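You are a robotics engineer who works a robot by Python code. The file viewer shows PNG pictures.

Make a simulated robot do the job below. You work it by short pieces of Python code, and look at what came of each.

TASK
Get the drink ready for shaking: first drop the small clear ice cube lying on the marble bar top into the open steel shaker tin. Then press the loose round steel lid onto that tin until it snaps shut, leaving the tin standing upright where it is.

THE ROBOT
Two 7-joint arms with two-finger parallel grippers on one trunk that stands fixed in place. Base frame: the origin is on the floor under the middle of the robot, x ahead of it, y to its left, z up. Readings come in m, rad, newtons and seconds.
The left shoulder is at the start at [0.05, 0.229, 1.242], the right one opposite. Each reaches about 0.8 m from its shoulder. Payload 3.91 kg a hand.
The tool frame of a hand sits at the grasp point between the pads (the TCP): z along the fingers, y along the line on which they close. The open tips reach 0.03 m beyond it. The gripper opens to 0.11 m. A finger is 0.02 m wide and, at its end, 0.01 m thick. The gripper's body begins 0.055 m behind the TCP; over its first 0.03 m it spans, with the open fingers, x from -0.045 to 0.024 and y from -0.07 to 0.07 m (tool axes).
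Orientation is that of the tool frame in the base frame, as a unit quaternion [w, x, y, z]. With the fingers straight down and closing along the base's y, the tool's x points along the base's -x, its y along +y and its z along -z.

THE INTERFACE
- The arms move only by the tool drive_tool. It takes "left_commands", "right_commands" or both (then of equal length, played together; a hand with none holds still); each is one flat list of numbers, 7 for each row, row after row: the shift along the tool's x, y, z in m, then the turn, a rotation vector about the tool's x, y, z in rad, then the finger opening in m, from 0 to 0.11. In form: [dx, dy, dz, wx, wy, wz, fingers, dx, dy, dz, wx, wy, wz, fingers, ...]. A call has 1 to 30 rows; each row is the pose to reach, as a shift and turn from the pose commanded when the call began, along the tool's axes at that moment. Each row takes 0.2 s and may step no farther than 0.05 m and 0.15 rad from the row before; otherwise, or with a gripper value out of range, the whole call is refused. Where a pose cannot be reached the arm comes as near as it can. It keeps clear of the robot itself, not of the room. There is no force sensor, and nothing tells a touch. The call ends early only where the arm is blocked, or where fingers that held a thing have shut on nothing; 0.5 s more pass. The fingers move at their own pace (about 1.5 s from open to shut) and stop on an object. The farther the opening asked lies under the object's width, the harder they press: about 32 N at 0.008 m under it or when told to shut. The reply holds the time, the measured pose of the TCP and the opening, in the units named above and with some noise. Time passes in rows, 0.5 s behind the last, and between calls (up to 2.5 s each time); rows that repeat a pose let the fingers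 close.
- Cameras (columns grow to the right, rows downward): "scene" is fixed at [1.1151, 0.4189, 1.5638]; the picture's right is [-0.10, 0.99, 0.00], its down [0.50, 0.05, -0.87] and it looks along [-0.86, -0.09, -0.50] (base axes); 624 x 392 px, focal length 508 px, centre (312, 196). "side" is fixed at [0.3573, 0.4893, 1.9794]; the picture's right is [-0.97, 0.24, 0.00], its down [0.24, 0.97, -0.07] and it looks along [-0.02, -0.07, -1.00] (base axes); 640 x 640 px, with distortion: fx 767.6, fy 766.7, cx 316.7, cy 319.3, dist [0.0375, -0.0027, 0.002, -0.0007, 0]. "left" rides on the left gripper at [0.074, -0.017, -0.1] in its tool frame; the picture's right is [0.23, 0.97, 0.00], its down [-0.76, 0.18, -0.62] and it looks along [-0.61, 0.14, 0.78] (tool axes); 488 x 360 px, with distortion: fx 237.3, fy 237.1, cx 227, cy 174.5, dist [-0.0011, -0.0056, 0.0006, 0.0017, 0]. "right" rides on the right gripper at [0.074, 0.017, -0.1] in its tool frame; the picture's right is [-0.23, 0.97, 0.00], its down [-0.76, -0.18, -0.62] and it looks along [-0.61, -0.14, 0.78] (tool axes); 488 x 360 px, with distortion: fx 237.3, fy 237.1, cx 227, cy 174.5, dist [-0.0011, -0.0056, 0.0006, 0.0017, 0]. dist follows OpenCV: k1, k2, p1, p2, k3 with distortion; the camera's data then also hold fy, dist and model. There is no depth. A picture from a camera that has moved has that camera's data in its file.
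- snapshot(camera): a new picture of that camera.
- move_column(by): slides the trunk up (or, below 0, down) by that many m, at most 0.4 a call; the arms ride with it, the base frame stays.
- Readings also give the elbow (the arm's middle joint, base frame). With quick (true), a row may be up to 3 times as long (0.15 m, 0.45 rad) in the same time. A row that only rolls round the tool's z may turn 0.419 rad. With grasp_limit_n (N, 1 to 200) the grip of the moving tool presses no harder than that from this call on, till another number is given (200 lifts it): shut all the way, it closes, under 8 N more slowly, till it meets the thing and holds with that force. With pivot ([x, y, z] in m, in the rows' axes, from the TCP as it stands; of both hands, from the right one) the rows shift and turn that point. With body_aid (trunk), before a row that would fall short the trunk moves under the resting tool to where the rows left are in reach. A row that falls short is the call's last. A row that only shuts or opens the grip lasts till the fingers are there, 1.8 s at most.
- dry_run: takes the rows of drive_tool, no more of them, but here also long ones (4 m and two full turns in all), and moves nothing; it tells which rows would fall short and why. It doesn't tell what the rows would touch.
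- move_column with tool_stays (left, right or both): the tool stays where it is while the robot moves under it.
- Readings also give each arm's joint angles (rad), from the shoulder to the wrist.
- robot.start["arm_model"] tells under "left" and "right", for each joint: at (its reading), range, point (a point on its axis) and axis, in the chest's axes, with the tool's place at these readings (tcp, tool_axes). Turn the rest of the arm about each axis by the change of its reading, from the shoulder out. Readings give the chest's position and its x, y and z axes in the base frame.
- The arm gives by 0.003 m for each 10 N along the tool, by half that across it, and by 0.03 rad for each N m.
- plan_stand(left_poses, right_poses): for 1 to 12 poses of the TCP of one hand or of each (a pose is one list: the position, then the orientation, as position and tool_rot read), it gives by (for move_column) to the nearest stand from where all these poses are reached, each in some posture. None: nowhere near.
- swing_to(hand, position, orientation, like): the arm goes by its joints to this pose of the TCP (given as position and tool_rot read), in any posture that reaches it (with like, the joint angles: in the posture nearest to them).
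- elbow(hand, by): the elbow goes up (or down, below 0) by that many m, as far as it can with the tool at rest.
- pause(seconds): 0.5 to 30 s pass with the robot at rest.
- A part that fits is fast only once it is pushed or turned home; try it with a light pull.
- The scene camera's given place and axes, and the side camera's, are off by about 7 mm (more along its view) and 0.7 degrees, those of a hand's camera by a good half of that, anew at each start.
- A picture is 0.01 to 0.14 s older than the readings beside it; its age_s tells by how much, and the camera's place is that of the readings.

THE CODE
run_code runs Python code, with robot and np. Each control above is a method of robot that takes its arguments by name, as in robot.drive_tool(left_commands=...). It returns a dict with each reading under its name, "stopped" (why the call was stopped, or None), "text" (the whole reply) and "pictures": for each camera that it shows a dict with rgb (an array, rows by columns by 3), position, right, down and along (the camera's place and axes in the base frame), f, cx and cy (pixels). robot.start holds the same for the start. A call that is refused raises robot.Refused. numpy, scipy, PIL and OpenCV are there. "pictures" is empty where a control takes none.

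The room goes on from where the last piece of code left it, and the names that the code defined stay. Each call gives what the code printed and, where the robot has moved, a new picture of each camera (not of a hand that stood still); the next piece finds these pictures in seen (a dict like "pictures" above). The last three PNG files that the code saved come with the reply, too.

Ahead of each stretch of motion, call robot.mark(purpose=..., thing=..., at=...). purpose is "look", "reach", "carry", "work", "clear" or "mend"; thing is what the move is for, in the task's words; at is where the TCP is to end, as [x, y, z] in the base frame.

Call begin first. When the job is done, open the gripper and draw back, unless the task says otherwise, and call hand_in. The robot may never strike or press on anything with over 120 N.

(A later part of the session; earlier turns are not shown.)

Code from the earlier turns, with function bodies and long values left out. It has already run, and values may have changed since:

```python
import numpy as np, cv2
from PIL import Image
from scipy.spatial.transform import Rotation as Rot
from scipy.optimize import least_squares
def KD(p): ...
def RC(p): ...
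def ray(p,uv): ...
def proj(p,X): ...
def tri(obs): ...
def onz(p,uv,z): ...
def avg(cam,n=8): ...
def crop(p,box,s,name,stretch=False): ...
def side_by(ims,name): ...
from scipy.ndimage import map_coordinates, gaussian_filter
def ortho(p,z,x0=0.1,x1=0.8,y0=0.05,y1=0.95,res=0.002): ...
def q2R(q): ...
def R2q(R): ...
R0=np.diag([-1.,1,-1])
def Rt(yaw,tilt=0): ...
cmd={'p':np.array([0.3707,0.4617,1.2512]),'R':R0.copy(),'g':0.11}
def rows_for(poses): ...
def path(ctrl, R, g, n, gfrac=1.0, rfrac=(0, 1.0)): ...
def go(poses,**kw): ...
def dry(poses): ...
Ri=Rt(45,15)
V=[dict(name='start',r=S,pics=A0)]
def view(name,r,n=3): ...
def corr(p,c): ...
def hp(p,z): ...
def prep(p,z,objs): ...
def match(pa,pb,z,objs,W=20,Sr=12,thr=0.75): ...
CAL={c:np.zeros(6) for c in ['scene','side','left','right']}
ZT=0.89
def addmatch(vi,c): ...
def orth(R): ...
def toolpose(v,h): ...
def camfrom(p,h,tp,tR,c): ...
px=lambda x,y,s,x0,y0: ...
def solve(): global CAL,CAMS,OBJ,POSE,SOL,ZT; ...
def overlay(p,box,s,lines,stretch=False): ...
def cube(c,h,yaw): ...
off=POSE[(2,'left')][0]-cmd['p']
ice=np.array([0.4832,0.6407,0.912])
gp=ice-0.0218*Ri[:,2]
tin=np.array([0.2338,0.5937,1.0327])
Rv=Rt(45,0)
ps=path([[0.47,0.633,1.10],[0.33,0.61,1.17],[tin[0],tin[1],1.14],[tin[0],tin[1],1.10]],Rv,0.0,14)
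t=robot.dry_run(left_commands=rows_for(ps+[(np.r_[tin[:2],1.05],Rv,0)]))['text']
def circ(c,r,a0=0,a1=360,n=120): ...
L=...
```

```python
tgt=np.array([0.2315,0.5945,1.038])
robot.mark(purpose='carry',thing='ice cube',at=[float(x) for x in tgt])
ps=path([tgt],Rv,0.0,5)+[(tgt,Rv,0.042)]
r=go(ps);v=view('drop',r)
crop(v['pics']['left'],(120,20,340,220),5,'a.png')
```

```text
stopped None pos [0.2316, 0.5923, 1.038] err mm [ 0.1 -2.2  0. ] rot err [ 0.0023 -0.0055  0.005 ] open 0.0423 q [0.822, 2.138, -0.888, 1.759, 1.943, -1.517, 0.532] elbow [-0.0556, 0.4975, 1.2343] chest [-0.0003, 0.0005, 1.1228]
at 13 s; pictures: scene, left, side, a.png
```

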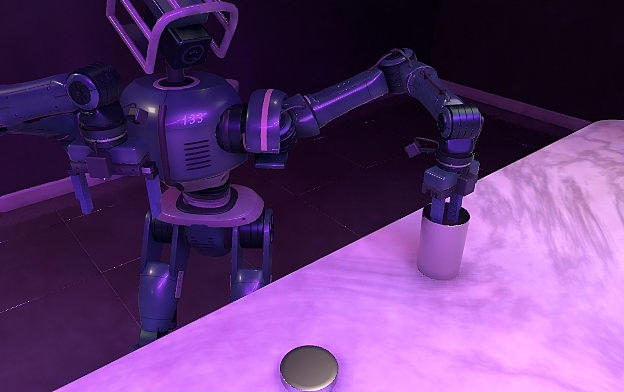

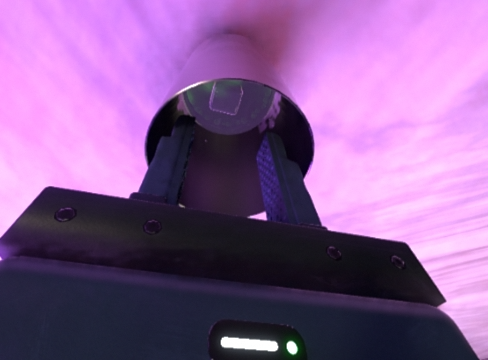

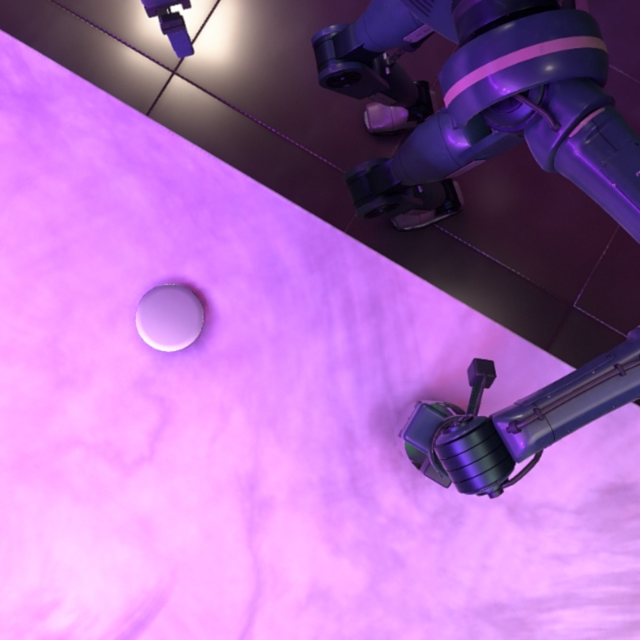

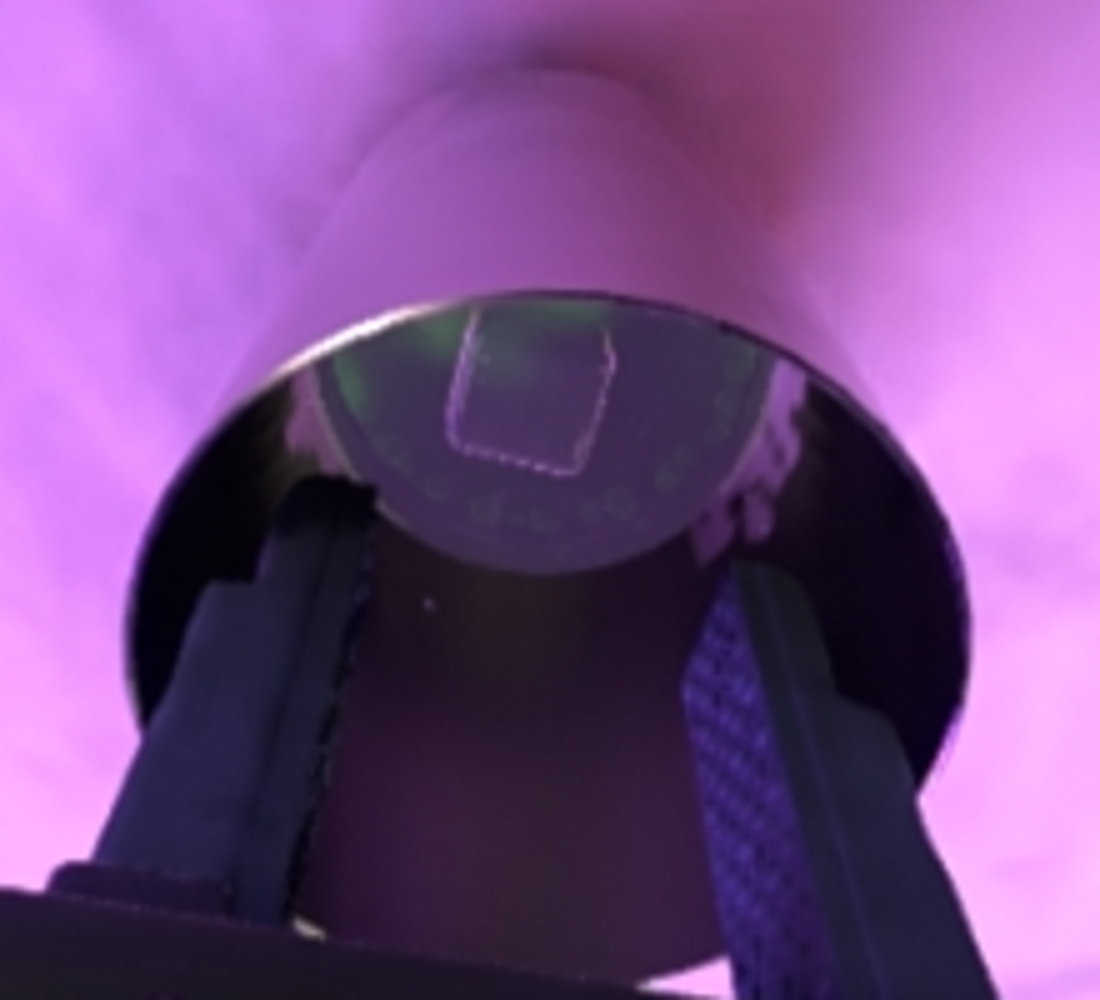

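```python
lid=np.array([0.5378,0.3534,0.9126]);Rl=Rt(25,0)
robot.mark(purpose='reach',thing='round steel lid',at=[lid[0],lid[1],0.932])
ps=path([[0.2315,0.5945,1.11],[0.2315,0.5945,1.16],[0.40,0.46,1.15],[lid[0],lid[1],1.08],[lid[0],lid[1],0.975]],Rl,0.11,17)
ps=[(p,R,0.042 if i<4 else min(0.11,0.042+(i-3)*0.012)) for i,(p,R,g) in enumerate(ps)]
print(np.array([np.r_[p,g] for p,_,g in ps]).round(3), np.linalg.norm(np.diff([p for p,_,_ in ps],axis=0),axis=1).max())
t=robot.dry_run(left_commands=rows_for(ps+[(np.r_[lid[:2],0.93],Rl,0.11)]))['text'];print(t)
if 'every row' in t:
    r=go(ps);v=view('prelid',r)
    crop(v['pics']['left'],(120,20,340,220),5,'a.png')
    crop(v['pics']['side'],(390,390,490,490),8,'b.png')
```

```text
[[0.232 0.594 1.042 0.042]
 [0.232 0.594 1.055 0.042]
 [0.234 0.593 1.076 0.042]
 [0.244 0.585 1.101 0.042]
 [0.267 0.566 1.119 0.054]
 [0.298 0.542 1.127 0.066]
 [0.332 0.515 1.128 0.078]
 [0.368 0.486 1.123 0.09 ]
 [0.405 0.458 1.113 0.102]
 [0.439 0.43  1.098 0.11 ]
 [0.471 0.406 1.08  0.11 ]
 [0.498 0.385 1.059 0.11 ]
 [0.518 0.369 1.035 0.11 ]
 [0.531 0.359 1.012 0.11 ]
 [0.536 0.355 0.992 0.11 ]
 [0.538 0.353 0.979 0.11 ]
 [0.538 0.353 0.975 0.11 ]] 0.04721158022034587
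every row is in reach
stopped None pos [0.5385, 0.3551, 0.977] err mm [0.7 1.7 2. ] rot err [ 0.0063 -0.0007  0.0012] open 0.11 q [-0.932, 2.457, 0.579, 1.325, 2.204, -1.225, 0.716] elbow [0.2542, 0.4173, 1.254] chest [0.0007, 0.0004, 1.1219]
at 17 s; pictures: scene, left, side, a.png, b.png
```

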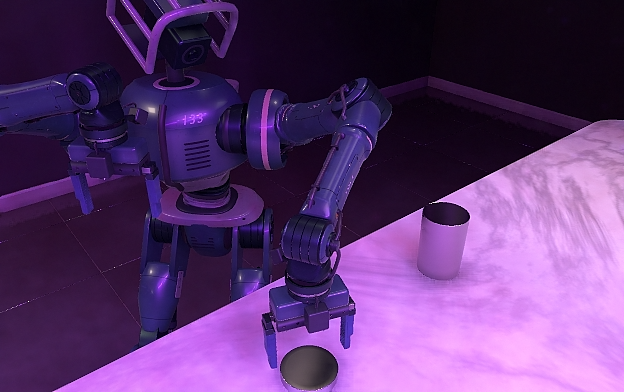

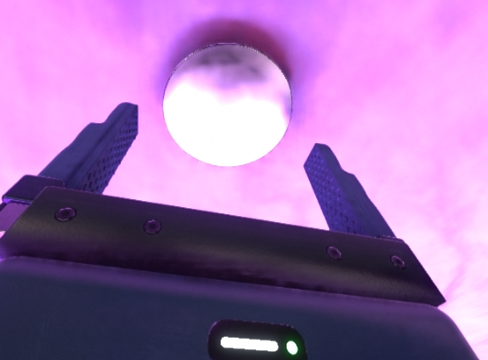

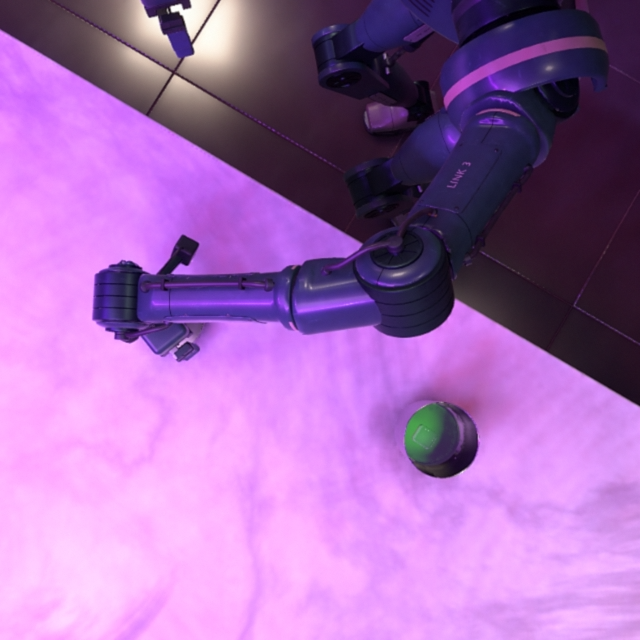

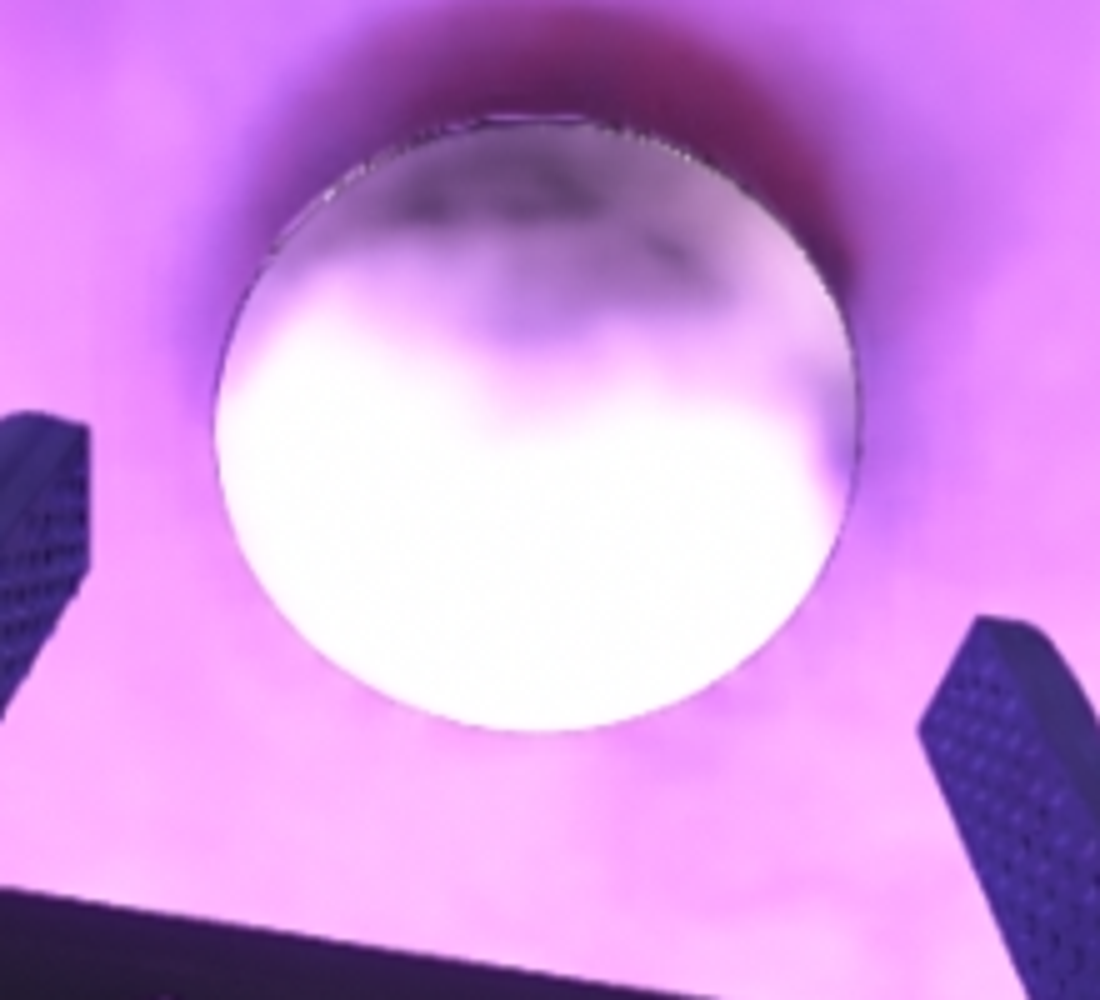

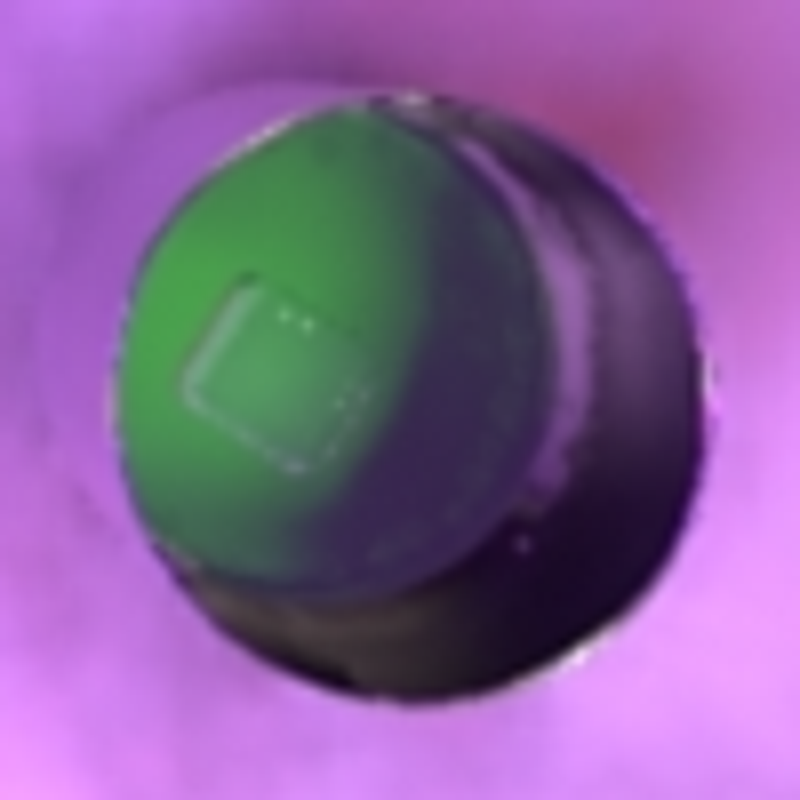

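```python
def edges(p,c,r,ranges,sign,w=4,ch=None,step=4,minG=8):
    img=np.asarray(p['rgb'],float);g=img.mean(2) if ch is None else img[...,ch];out=[]
    for a0,a1 in ranges:
        n=int((a1-a0)/step)+1
        u=proj(p,circ(c,r,a0,a1,n));t=proj(p,circ(c,r,a0+.5,a1+.5,n))-u;o=proj(p,circ(c,r+.001,a0,a1,n))-u
        nn=np.c_[-t[:,1],t[:,0]];nn/=np.linalg.norm(nn,axis=1)[:,None];nn*=np.sign((nn*o).sum(1))[:,None]
        s=np.arange(-w,w+.01,.1)
        for ui,ni in zip(u,nn):
            pts=ui+s[:,None]*ni
            if pts.min()<1 or pts[:,0].max()>g.shape[1]-2 or pts[:,1].max()>g.shape[0]-2: continue
            pr=np.mean([map_coordinates(g,(pts+k*np.array([-ni[1],ni[0]]))[:,::-1].T,order=1) for k in(-.7,0,.7)],0)
            d=gaussian_filter(pr,5,order=1,mode='nearest')*10*sign;k=d.argmax()
            if d[k]>minG and 3<k<len(s)-4: out.append(pts[k])
    return np.array(out).reshape(-1,2)
def showpts(p,box,s,pts,lines=[]):
    a=np.array(overlay(p,box,s,lines))
    for u in (pts-box[:2]+.5)*s: cv2.circle(a,(int(u[0]),int(u[1])),2,(0,255,0),-1)
    return Image.fromarray(a)
for k in [(5,'left'),(6,'left')]:addmatch(*k)
solve()
tin=np.array([0.2322,0.5942,1.0335]);
E={}
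E[('tin',4,'left')]=edges(CAMS[(4,'left')],tin,.045,[(100,165),(290,345)],1)
E[('tin',5,'left')]=edges(CAMS[(5,'left')],tin,.045,[(108,165),(290,325),(28,58)],1)
E[('tin',0,'side')]=edges(CAMS[(0,'side')],tin,.045,[(30,230)],1,w=3)
E[('tin',0,'scene')]=edges(CAMS[(0,'scene')],tin,.045,[(-70,170)],1,w=3)
E[('lid',6,'left')]=edges(CAMS[(6,'left')],lid,.047,[(-100,80)],-1,w=6,ch=1)
E[('lid',0,'left')]=edges(CAMS[(0,'left')],lid,.047,[(-40,210)],-1,w=3,ch=1)
E[('lid',1,'left')]=edges(CAMS[(1,'left')],lid,.047,[(-20,170)],-1,w=3,ch=1)
E[('lid',0,'right')]=edges(CAMS[(0,'right')],lid,.047,[(0,356)],-1,w=3,ch=1)
E[('lid',0,'side')]=edges(CAMS[(0,'side')],lid,.047,[(-30,130)],-1,w=3,ch=1)
E[('lid',0,'scene')]=edges(CAMS[(0,'scene')],lid,.047,[(100,280)],1,w=3,ch=2)
def fitc(X):
    A=np.c_[2*X[:,:2],np.ones(len(X))];s=np.linalg.lstsq(A,(X[:,:2]**2).sum(1),rcond=None)[0];r=np.sqrt(s[2]+s[0]**2+s[1]**2)
    f=least_squares(lambda q:np.linalg.norm(X[:,:2]-q[:2],axis=1)-q[2],[s[0],s[1],r],loss='soft_l1',f_scale=.0003)
    return f.x.round(4),round(f.fun.std(),5)
def circres(cams,z,obj,pose,verbose):
    o=[]
    for (n,vi,c),pts in E.items():
        q=obj[:4] if n=='tin' else obj[4:8];p=cams[(vi,c)];X=onz(p,pts,q[2])
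        e=np.linalg.norm(X[:,:2]-q[:2],axis=1)-q[3];mpp=np.linalg.norm(p['position']-q[:3])/p['f']
        if verbose:print(n,vi,c,len(pts),(e.mean()*1e3).round(2),(e.std()*1e3).round(2),fitc(X))
        o.append(e/mpp/0.9)
    return np.concatenate(o)
EXTRA=[circres];OBJ=np.r_[tin,.045,lid,.047];solve()
LL=[(circ(OBJ[4:7],OBJ[7]),(255,255,0)),(circ(np.r_[OBJ[4:6],ZT],OBJ[7]+.0005),(0,255,255))];LT=[(circ(OBJ[:3],OBJ[3]),(255,255,0))]
side_by([showpts(CAMS[(6,'left')],(150,30,305,175),6,E[('lid',6,'left')],LL),showpts(CAMS[(0,'scene')],(270,332,350,392),8,E[('lid',0,'scene')],LL)],'a.png')
side_by([overlay(CAMS[(1,'right')],(418,45,488,135),8,LL),overlay(CAMS[(1,'left')],(110,110,185,185),8,LL),overlay(CAMS[(0,'right')],(380,30,460,110),7,LL)],'b.png')
side_by([showpts(CAMS[(5,'left')],(135,60,325,230),5,E[('tin',5,'left')],LT),showpts(CAMS[(4,'left')],(160,30,305,170),5,E[('tin',4,'left')],LT)],'c.png')
```

```text
5 left 1
6 left 2
(0, 'left') 44 rms mm [1.17 0.91] [-0.03  0.05]
(1, 'left') 27 rms mm [0.79 0.74] [-0.08  0.1 ]
(2, 'left') 10 rms mm [0.52 0.86] [-0.14 -0.14]
(0, 'scene') 46 rms mm [0.65 0.75] [-0.02 -0.04]
(0, 'right') 9 rms mm [0.98 0.6 ] [-0.04  0.03]
(1, 'right') 7 rms mm [0.61 1.21] [ 0.15 -0.05]
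(4, 'left') 8 rms mm [0.68 1.08] [ 0.12 -0.34]
(5, 'left') 1 rms mm [0. 0.] [1.69 0.23]
(6, 'left') 2 rms mm [0.04 0.75] [ 0.65 -0.44]
2 left left [0.0095, -0.03, 0.0298] [1.1 0.1]
2 left left [0.0095, 0.03, 0.0298] [-1.2 -0.2]
2 left left [-0.0095, 0.03, 0.0298] [-1.  -0.2]
0 scene right [-0.01, 0.06, 0.03] [-1.3  0. ]
ZT 0.8988948781502513 0.0005974228213641099
OBJ [] []
scene [-0.0014 -0.0031  0.0031  0.0039  0.0014  0.0015] [0.0017 0.0012 0.0012 0.0013 0.0018 0.001 ]
side [-0.0073 -0.0037  0.0041  0.0026  0.0028  0.0042] [0.0029 0.0027 0.0012 0.0025 0.0028 0.0013]
left [ 0.0002  0.0007 -0.0013 -0.0028 -0.0026 -0.0005] [0.0004 0.0004 0.0005 0.0019 0.0017 0.0014]
right [ 0.0015 -0.0004  0.0028 -0.0023  0.0072  0.0031] [0.0004 0.0004 0.0005 0.0023 0.0018 0.0016]
(0, 'left') 44 rms mm [1.2  0.89] [0.06 0.13]
(1, 'left') 27 rms mm [0.79 0.73] [-0.08  0.1 ]
(2, 'left') 10 rms mm [0.54 0.86] [-0.19 -0.13]
(0, 'scene') 46 rms mm [0.64 0.74] [-0.08 -0.07]
(0, 'right') 9 rms mm [0.91 0.82] [-0.34 -0.33]
(1, 'right') 7 rms mm [0.63 1.32] [ 0.17 -0.01]
(4, 'left') 8 rms mm [0.8  1.04] [ 0.16 -0.19]
(5, 'left') 1 rms mm [0. 0.] [ 0.42 -0.29]
(6, 'left') 2 rms mm [0.03 0.75] [ 0.52 -0.61]
0 left left [0.0095, -0.055, 0.0298] [0.9 0.4]
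2 left left [0.0095, -0.03, 0.0298] [1.3 0.1]
2 left left [0.0095, 0.03, 0.0298] [-1.2 -0.2]
2 left left [-0.0095, 0.03, 0.0298] [-0.9 -0.2]
0 scene left [-0.01, -0.06, 0.03] [ 0.5 -0.8]
0 scene right [-0.01, 0.06, 0.03] [-1.4 -0.2]
tin 4 left 30 -0.1 0.72 (array([0.2332, 0.5937, 0.0446]), np.float64(0.0007))
tin 5 left 18 0.12 0.33 (array([0.2324, 0.5929, 0.0448]), np.float64(0.00028))
tin 0 side 51 0.02 0.36 (array([0.2331, 0.5934, 0.0449]), np.float64(0.00035))
tin 0 scene 61 0.05 0.72 (array([0.2331, 0.5935, 0.045 ]), np.float64(0.00074))
lid 6 left 46 -0.01 0.23 (array([0.538 , 0.3534, 0.0465]), np.float64(0.00024))
lid 0 left 63 0.18 0.49 (array([0.538 , 0.354 , 0.0466]), np.float64(0.00034))
lid 1 left 48 0.09 0.3 (array([0.5377, 0.3531, 0.0469]), np.float64(0.00029))
lid 0 right 90 -0.55 0.46 (array([0.5377, 0.3531, 0.0462]), np.float64(0.00038))
lid 0 side 41 0.05 0.23 (array([0.5381, 0.3535, 0.0465]), np.float64(0.0002))
lid 0 scene 46 0.28 0.25 (array([0.5381, 0.3533, 0.0471]), np.float64(0.00021))
ZT 0.8989008602500815 0.0005672791307688947
OBJ [0.233  0.5935 1.0344 0.0448 0.5378 0.3534 0.9147 0.0467] [0.0005 0.0005 0.0005 0.0001 0.0005 0.0004 0.0006 0.0001]
scene [-0.0005 -0.0025  0.0036  0.0044  0.0004  0.001 ] [0.0016 0.0011 0.0011 0.0012 0.0017 0.0009]
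side [-0.0066 -0.006   0.0048  0.0008  0.0024  0.0036] [0.0024 0.002  0.0011 0.0019 0.0024 0.0012]
left [ 0.      0.0009 -0.0013 -0.0017 -0.0017 -0.0009] [0.0003 0.0003 0.0004 0.0017 0.0014 0.0013]
right [ 0.0014 -0.0001  0.0027 -0.0008  0.0075  0.0041] [0.0004 0.0004 0.0005 0.002  0.0018 0.0015]
at 17 s; pictures: a.png, b.png, c.png
```

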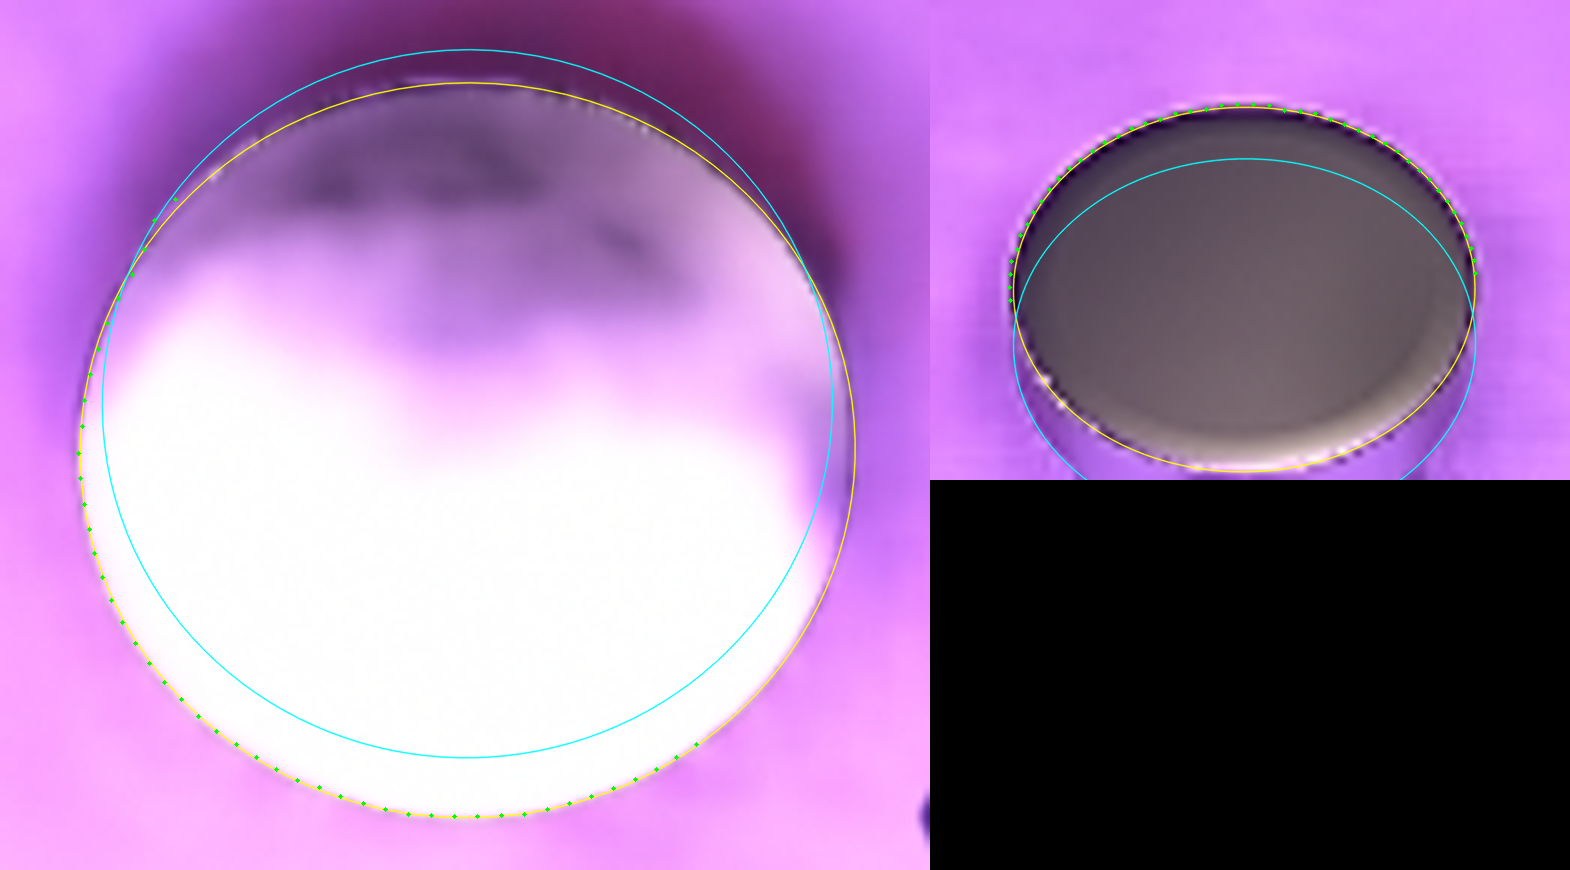

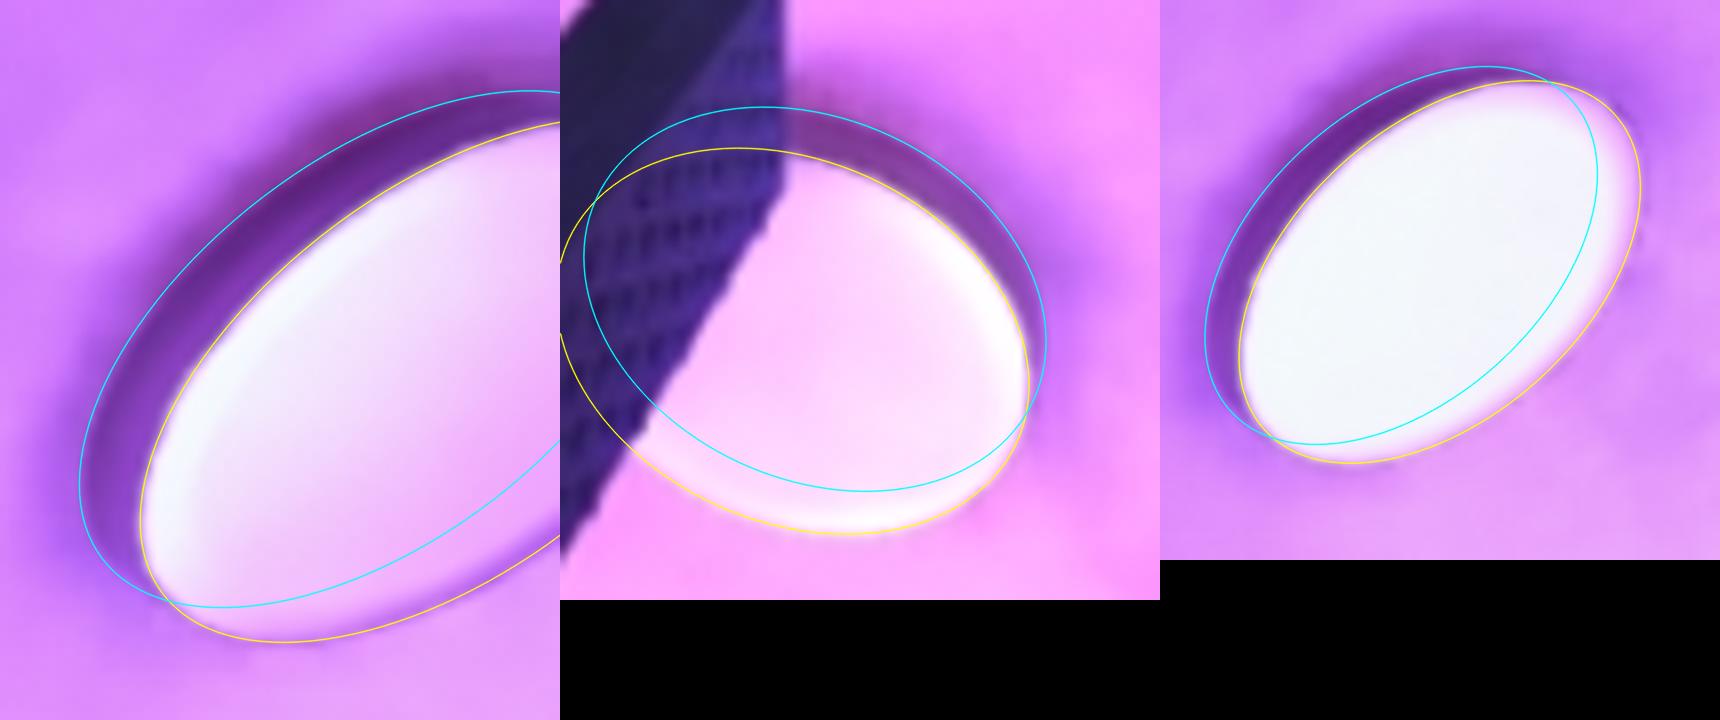

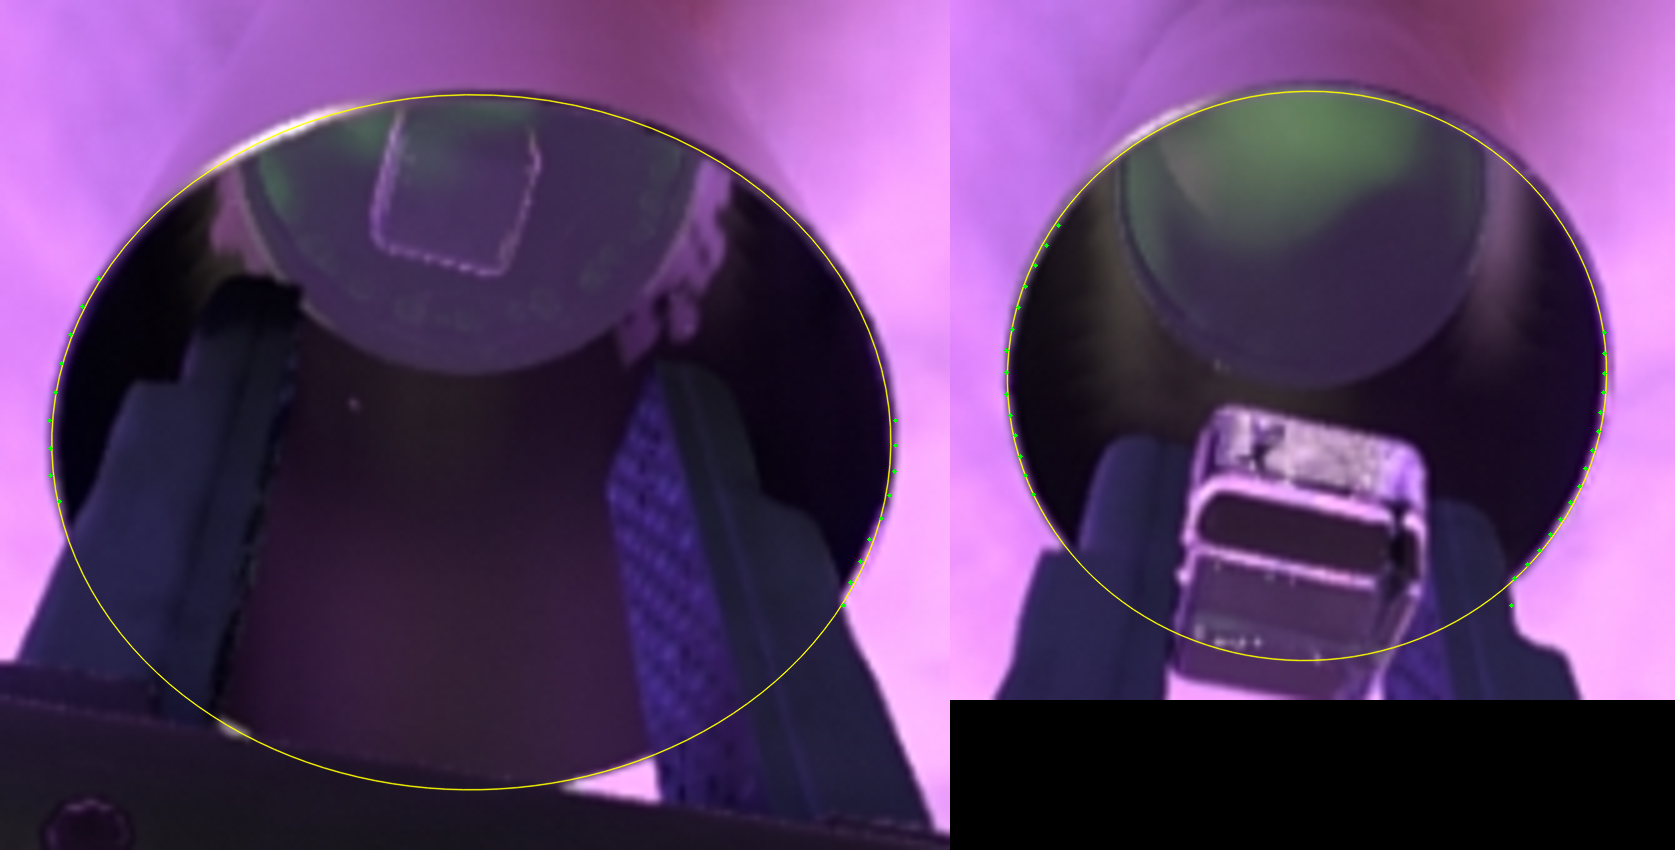

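```python
for i in range(2,len(V)):
    print(V[i]['name'],((POSE[(i,'left')][0]-V[i]['cmd']['p'])*1e3).round(1),Rot.from_matrix(POSE[(i,'left')][1]@V[i]['cmd']['R'].T).as_rotvec().round(4))
off=POSE[(6,'left')][0]-cmd['p']
gl=np.r_[OBJ[4:6],0.9315]
Rg=Rot.from_rotvec([-0.005,0.0005,0]).as_matrix()@Rl
robot.mark(purpose='reach',thing='round steel lid',at=[float(x) for x in gl])
ps=path([gl-off*[0.8,0.8,0.6]],Rg,0.11,5);ps+=[(ps[-1][0],Rg,0.11),(ps[-1][0],Rg,0.08)]
r=go(ps,grasp_limit_n=200);v=view('lidgrip',r)
crop(v['pics']['left'],(100,40,360,240),5,'a.png')
crop(v['pics']['scene'],(255,312,365,392),8,'b.png')
```

```text
preice [ 1.5 -0.3  0.4] [-0.0034  0.0041  0.0016]
icegrip [-0.7  1.2  0.7] [-0.0025 -0.0014  0.001 ]
overtin [ 0.6 -1.9  1.5] [ 0.0014 -0.004   0.0032]
drop [ 1.6 -1.7 -0.3] [ 0.0013 -0.004   0.0038]
prelid [0.8 0.5 1. ] [ 0.0057 -0.0005 -0.0001]
stopped None pos [0.5365, 0.3534, 0.9311] err mm [-0.7  0.4  0.2] rot err [-0.0009 -0.0018  0.0012] open 0.0963 q [-1.012, 2.449, 0.572, 1.346, 2.182, -1.129, 0.73] elbow [0.2658, 0.4222, 1.2367] chest [0.0007, 0.0004, 1.1219]
at 19 s; pictures: scene, left, side, a.png, b.png
```

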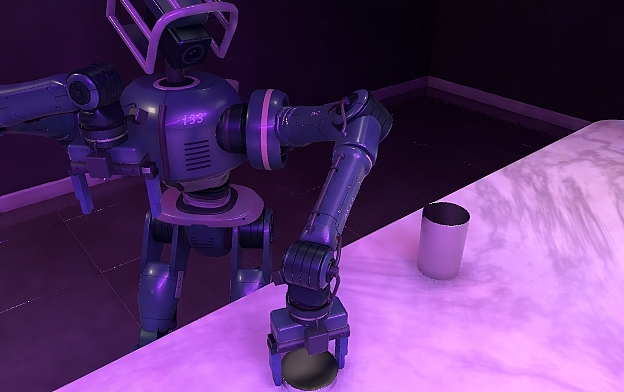

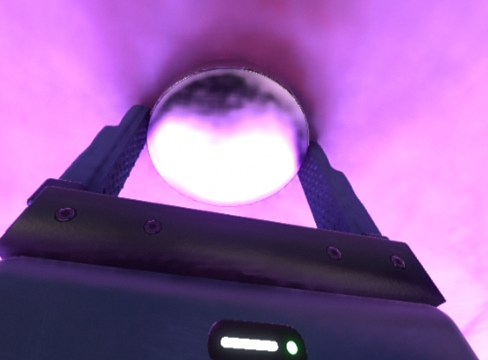

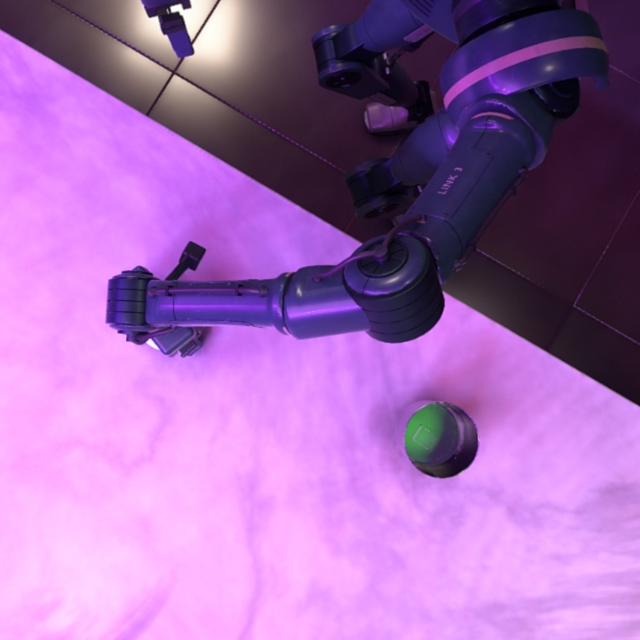

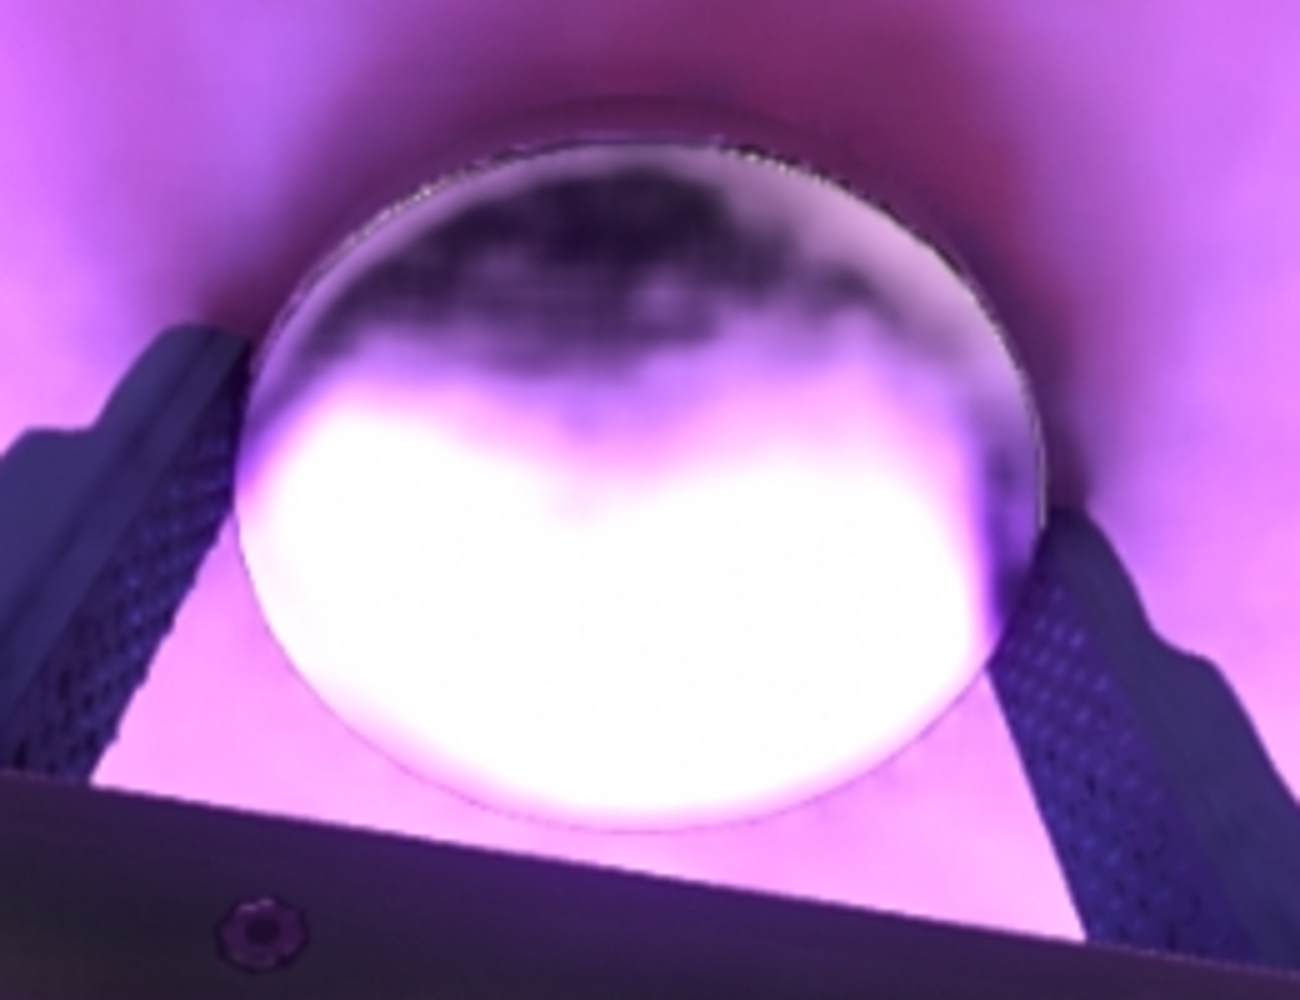

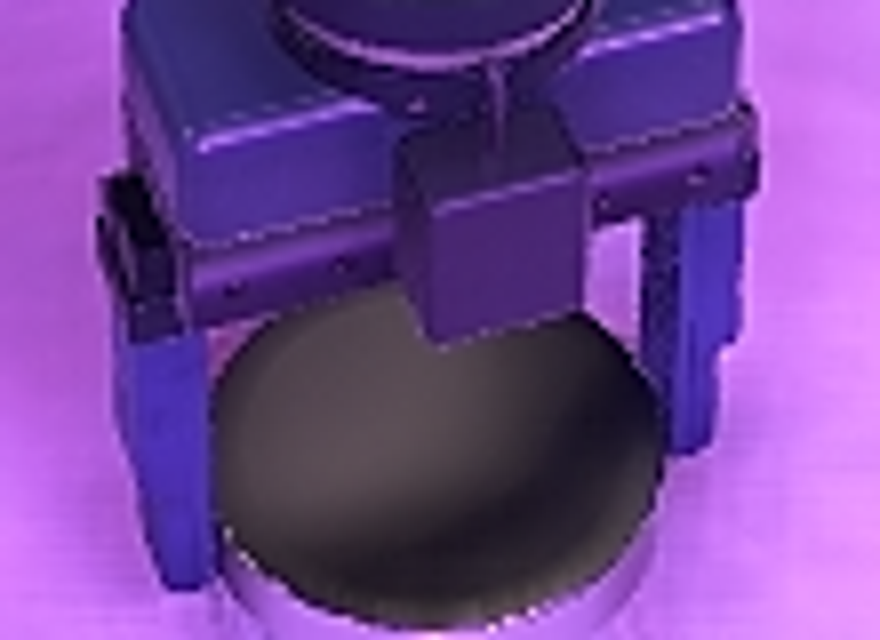

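```python
def toolcam(v): return camfrom(v['pics']['left'],'left',np.zeros(3),R0,CAL['left'])   # frame: tool at the origin, z up, x away from camera
gp_,gR_=toolpose(V[7],'left');print(gp_,Rot.from_matrix(gR_@Rl.T).as_rotvec())
tc=toolcam(V[7]);zl=OBJ[6]-gp_[2]
pts=edges(tc,[0,0,zl],.047,[(-75,75)],1,w=4,ch=1,minG=2)
print(len(pts),fitc(onz(tc,pts,zl)),zl)
Rtin=Rot.from_euler('z',20,degrees=True).as_matrix()@gR_
tin=OBJ[:3].copy()
robot.mark(purpose='carry',thing='round steel lid',at=[float(tin[0]),float(tin[1]),1.062])
tx,ty=tin[0]-0.0008,tin[1]
ps=path([[cmd['p'][0],cmd['p'][1],1.08],[0.42,0.45,1.15],[tx,ty,1.15],[tx,ty,1.092]],Rtin,0.08,17)
print(np.array([p for p,_,g in ps]).round(3), np.linalg.norm(np.diff([p for p,_,_ in ps],axis=0),axis=1).max())
t=robot.dry_run(left_commands=rows_for(ps+[(np.r_[tin[:2],1.043],Rtin,0.08)]))['text'];print(t)
if 'every row' in t:
    r=go(ps);v=view('lidover',r)
    crop(v['pics']['left'],(100,10,360,220),5,'a.png')
    crop(v['pics']['scene'],(395,150,505,290),8,'b.png')
```

```text
[0.5365707  0.35294463 0.93102189] [-4.60167908e-03 -9.66151212e-04  3.82292155e-06]
32 (array([0.001 , 0.0003, 0.048 ]), np.float64(0.00029)) -0.016278421503983176
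[[0.537 0.353 0.935]
 [0.537 0.353 0.948]
 [0.534 0.355 0.968]
 [0.528 0.361 0.995]
 [0.515 0.371 1.025]
 [0.494 0.388 1.054]
 [0.467 0.41  1.08 ]
 [0.435 0.435 1.1  ]
 [0.4   0.463 1.114]
 [0.365 0.49  1.124]
 [0.331 0.517 1.128]
 [0.3   0.541 1.129]
 [0.273 0.562 1.125]
 [0.252 0.578 1.118]
 [0.238 0.589 1.107]
 [0.233 0.593 1.096]
 [0.232 0.593 1.092]] 0.046442646185160724
every row is in reach
stopped None pos [0.2333, 0.5925, 1.0921] err mm [ 1.1 -1.   0.1] rot err [ 0.0003  0.0009 -0.0014] open 0.0963 q [0.771, 2.15, -0.714, 1.674, 1.993, -1.665, 0.51] elbow [-0.0474, 0.4941, 1.2453] chest [0.0007, 0.0004, 1.1218]
at 23 s; pictures: scene, left, side, a.png, b.png
```

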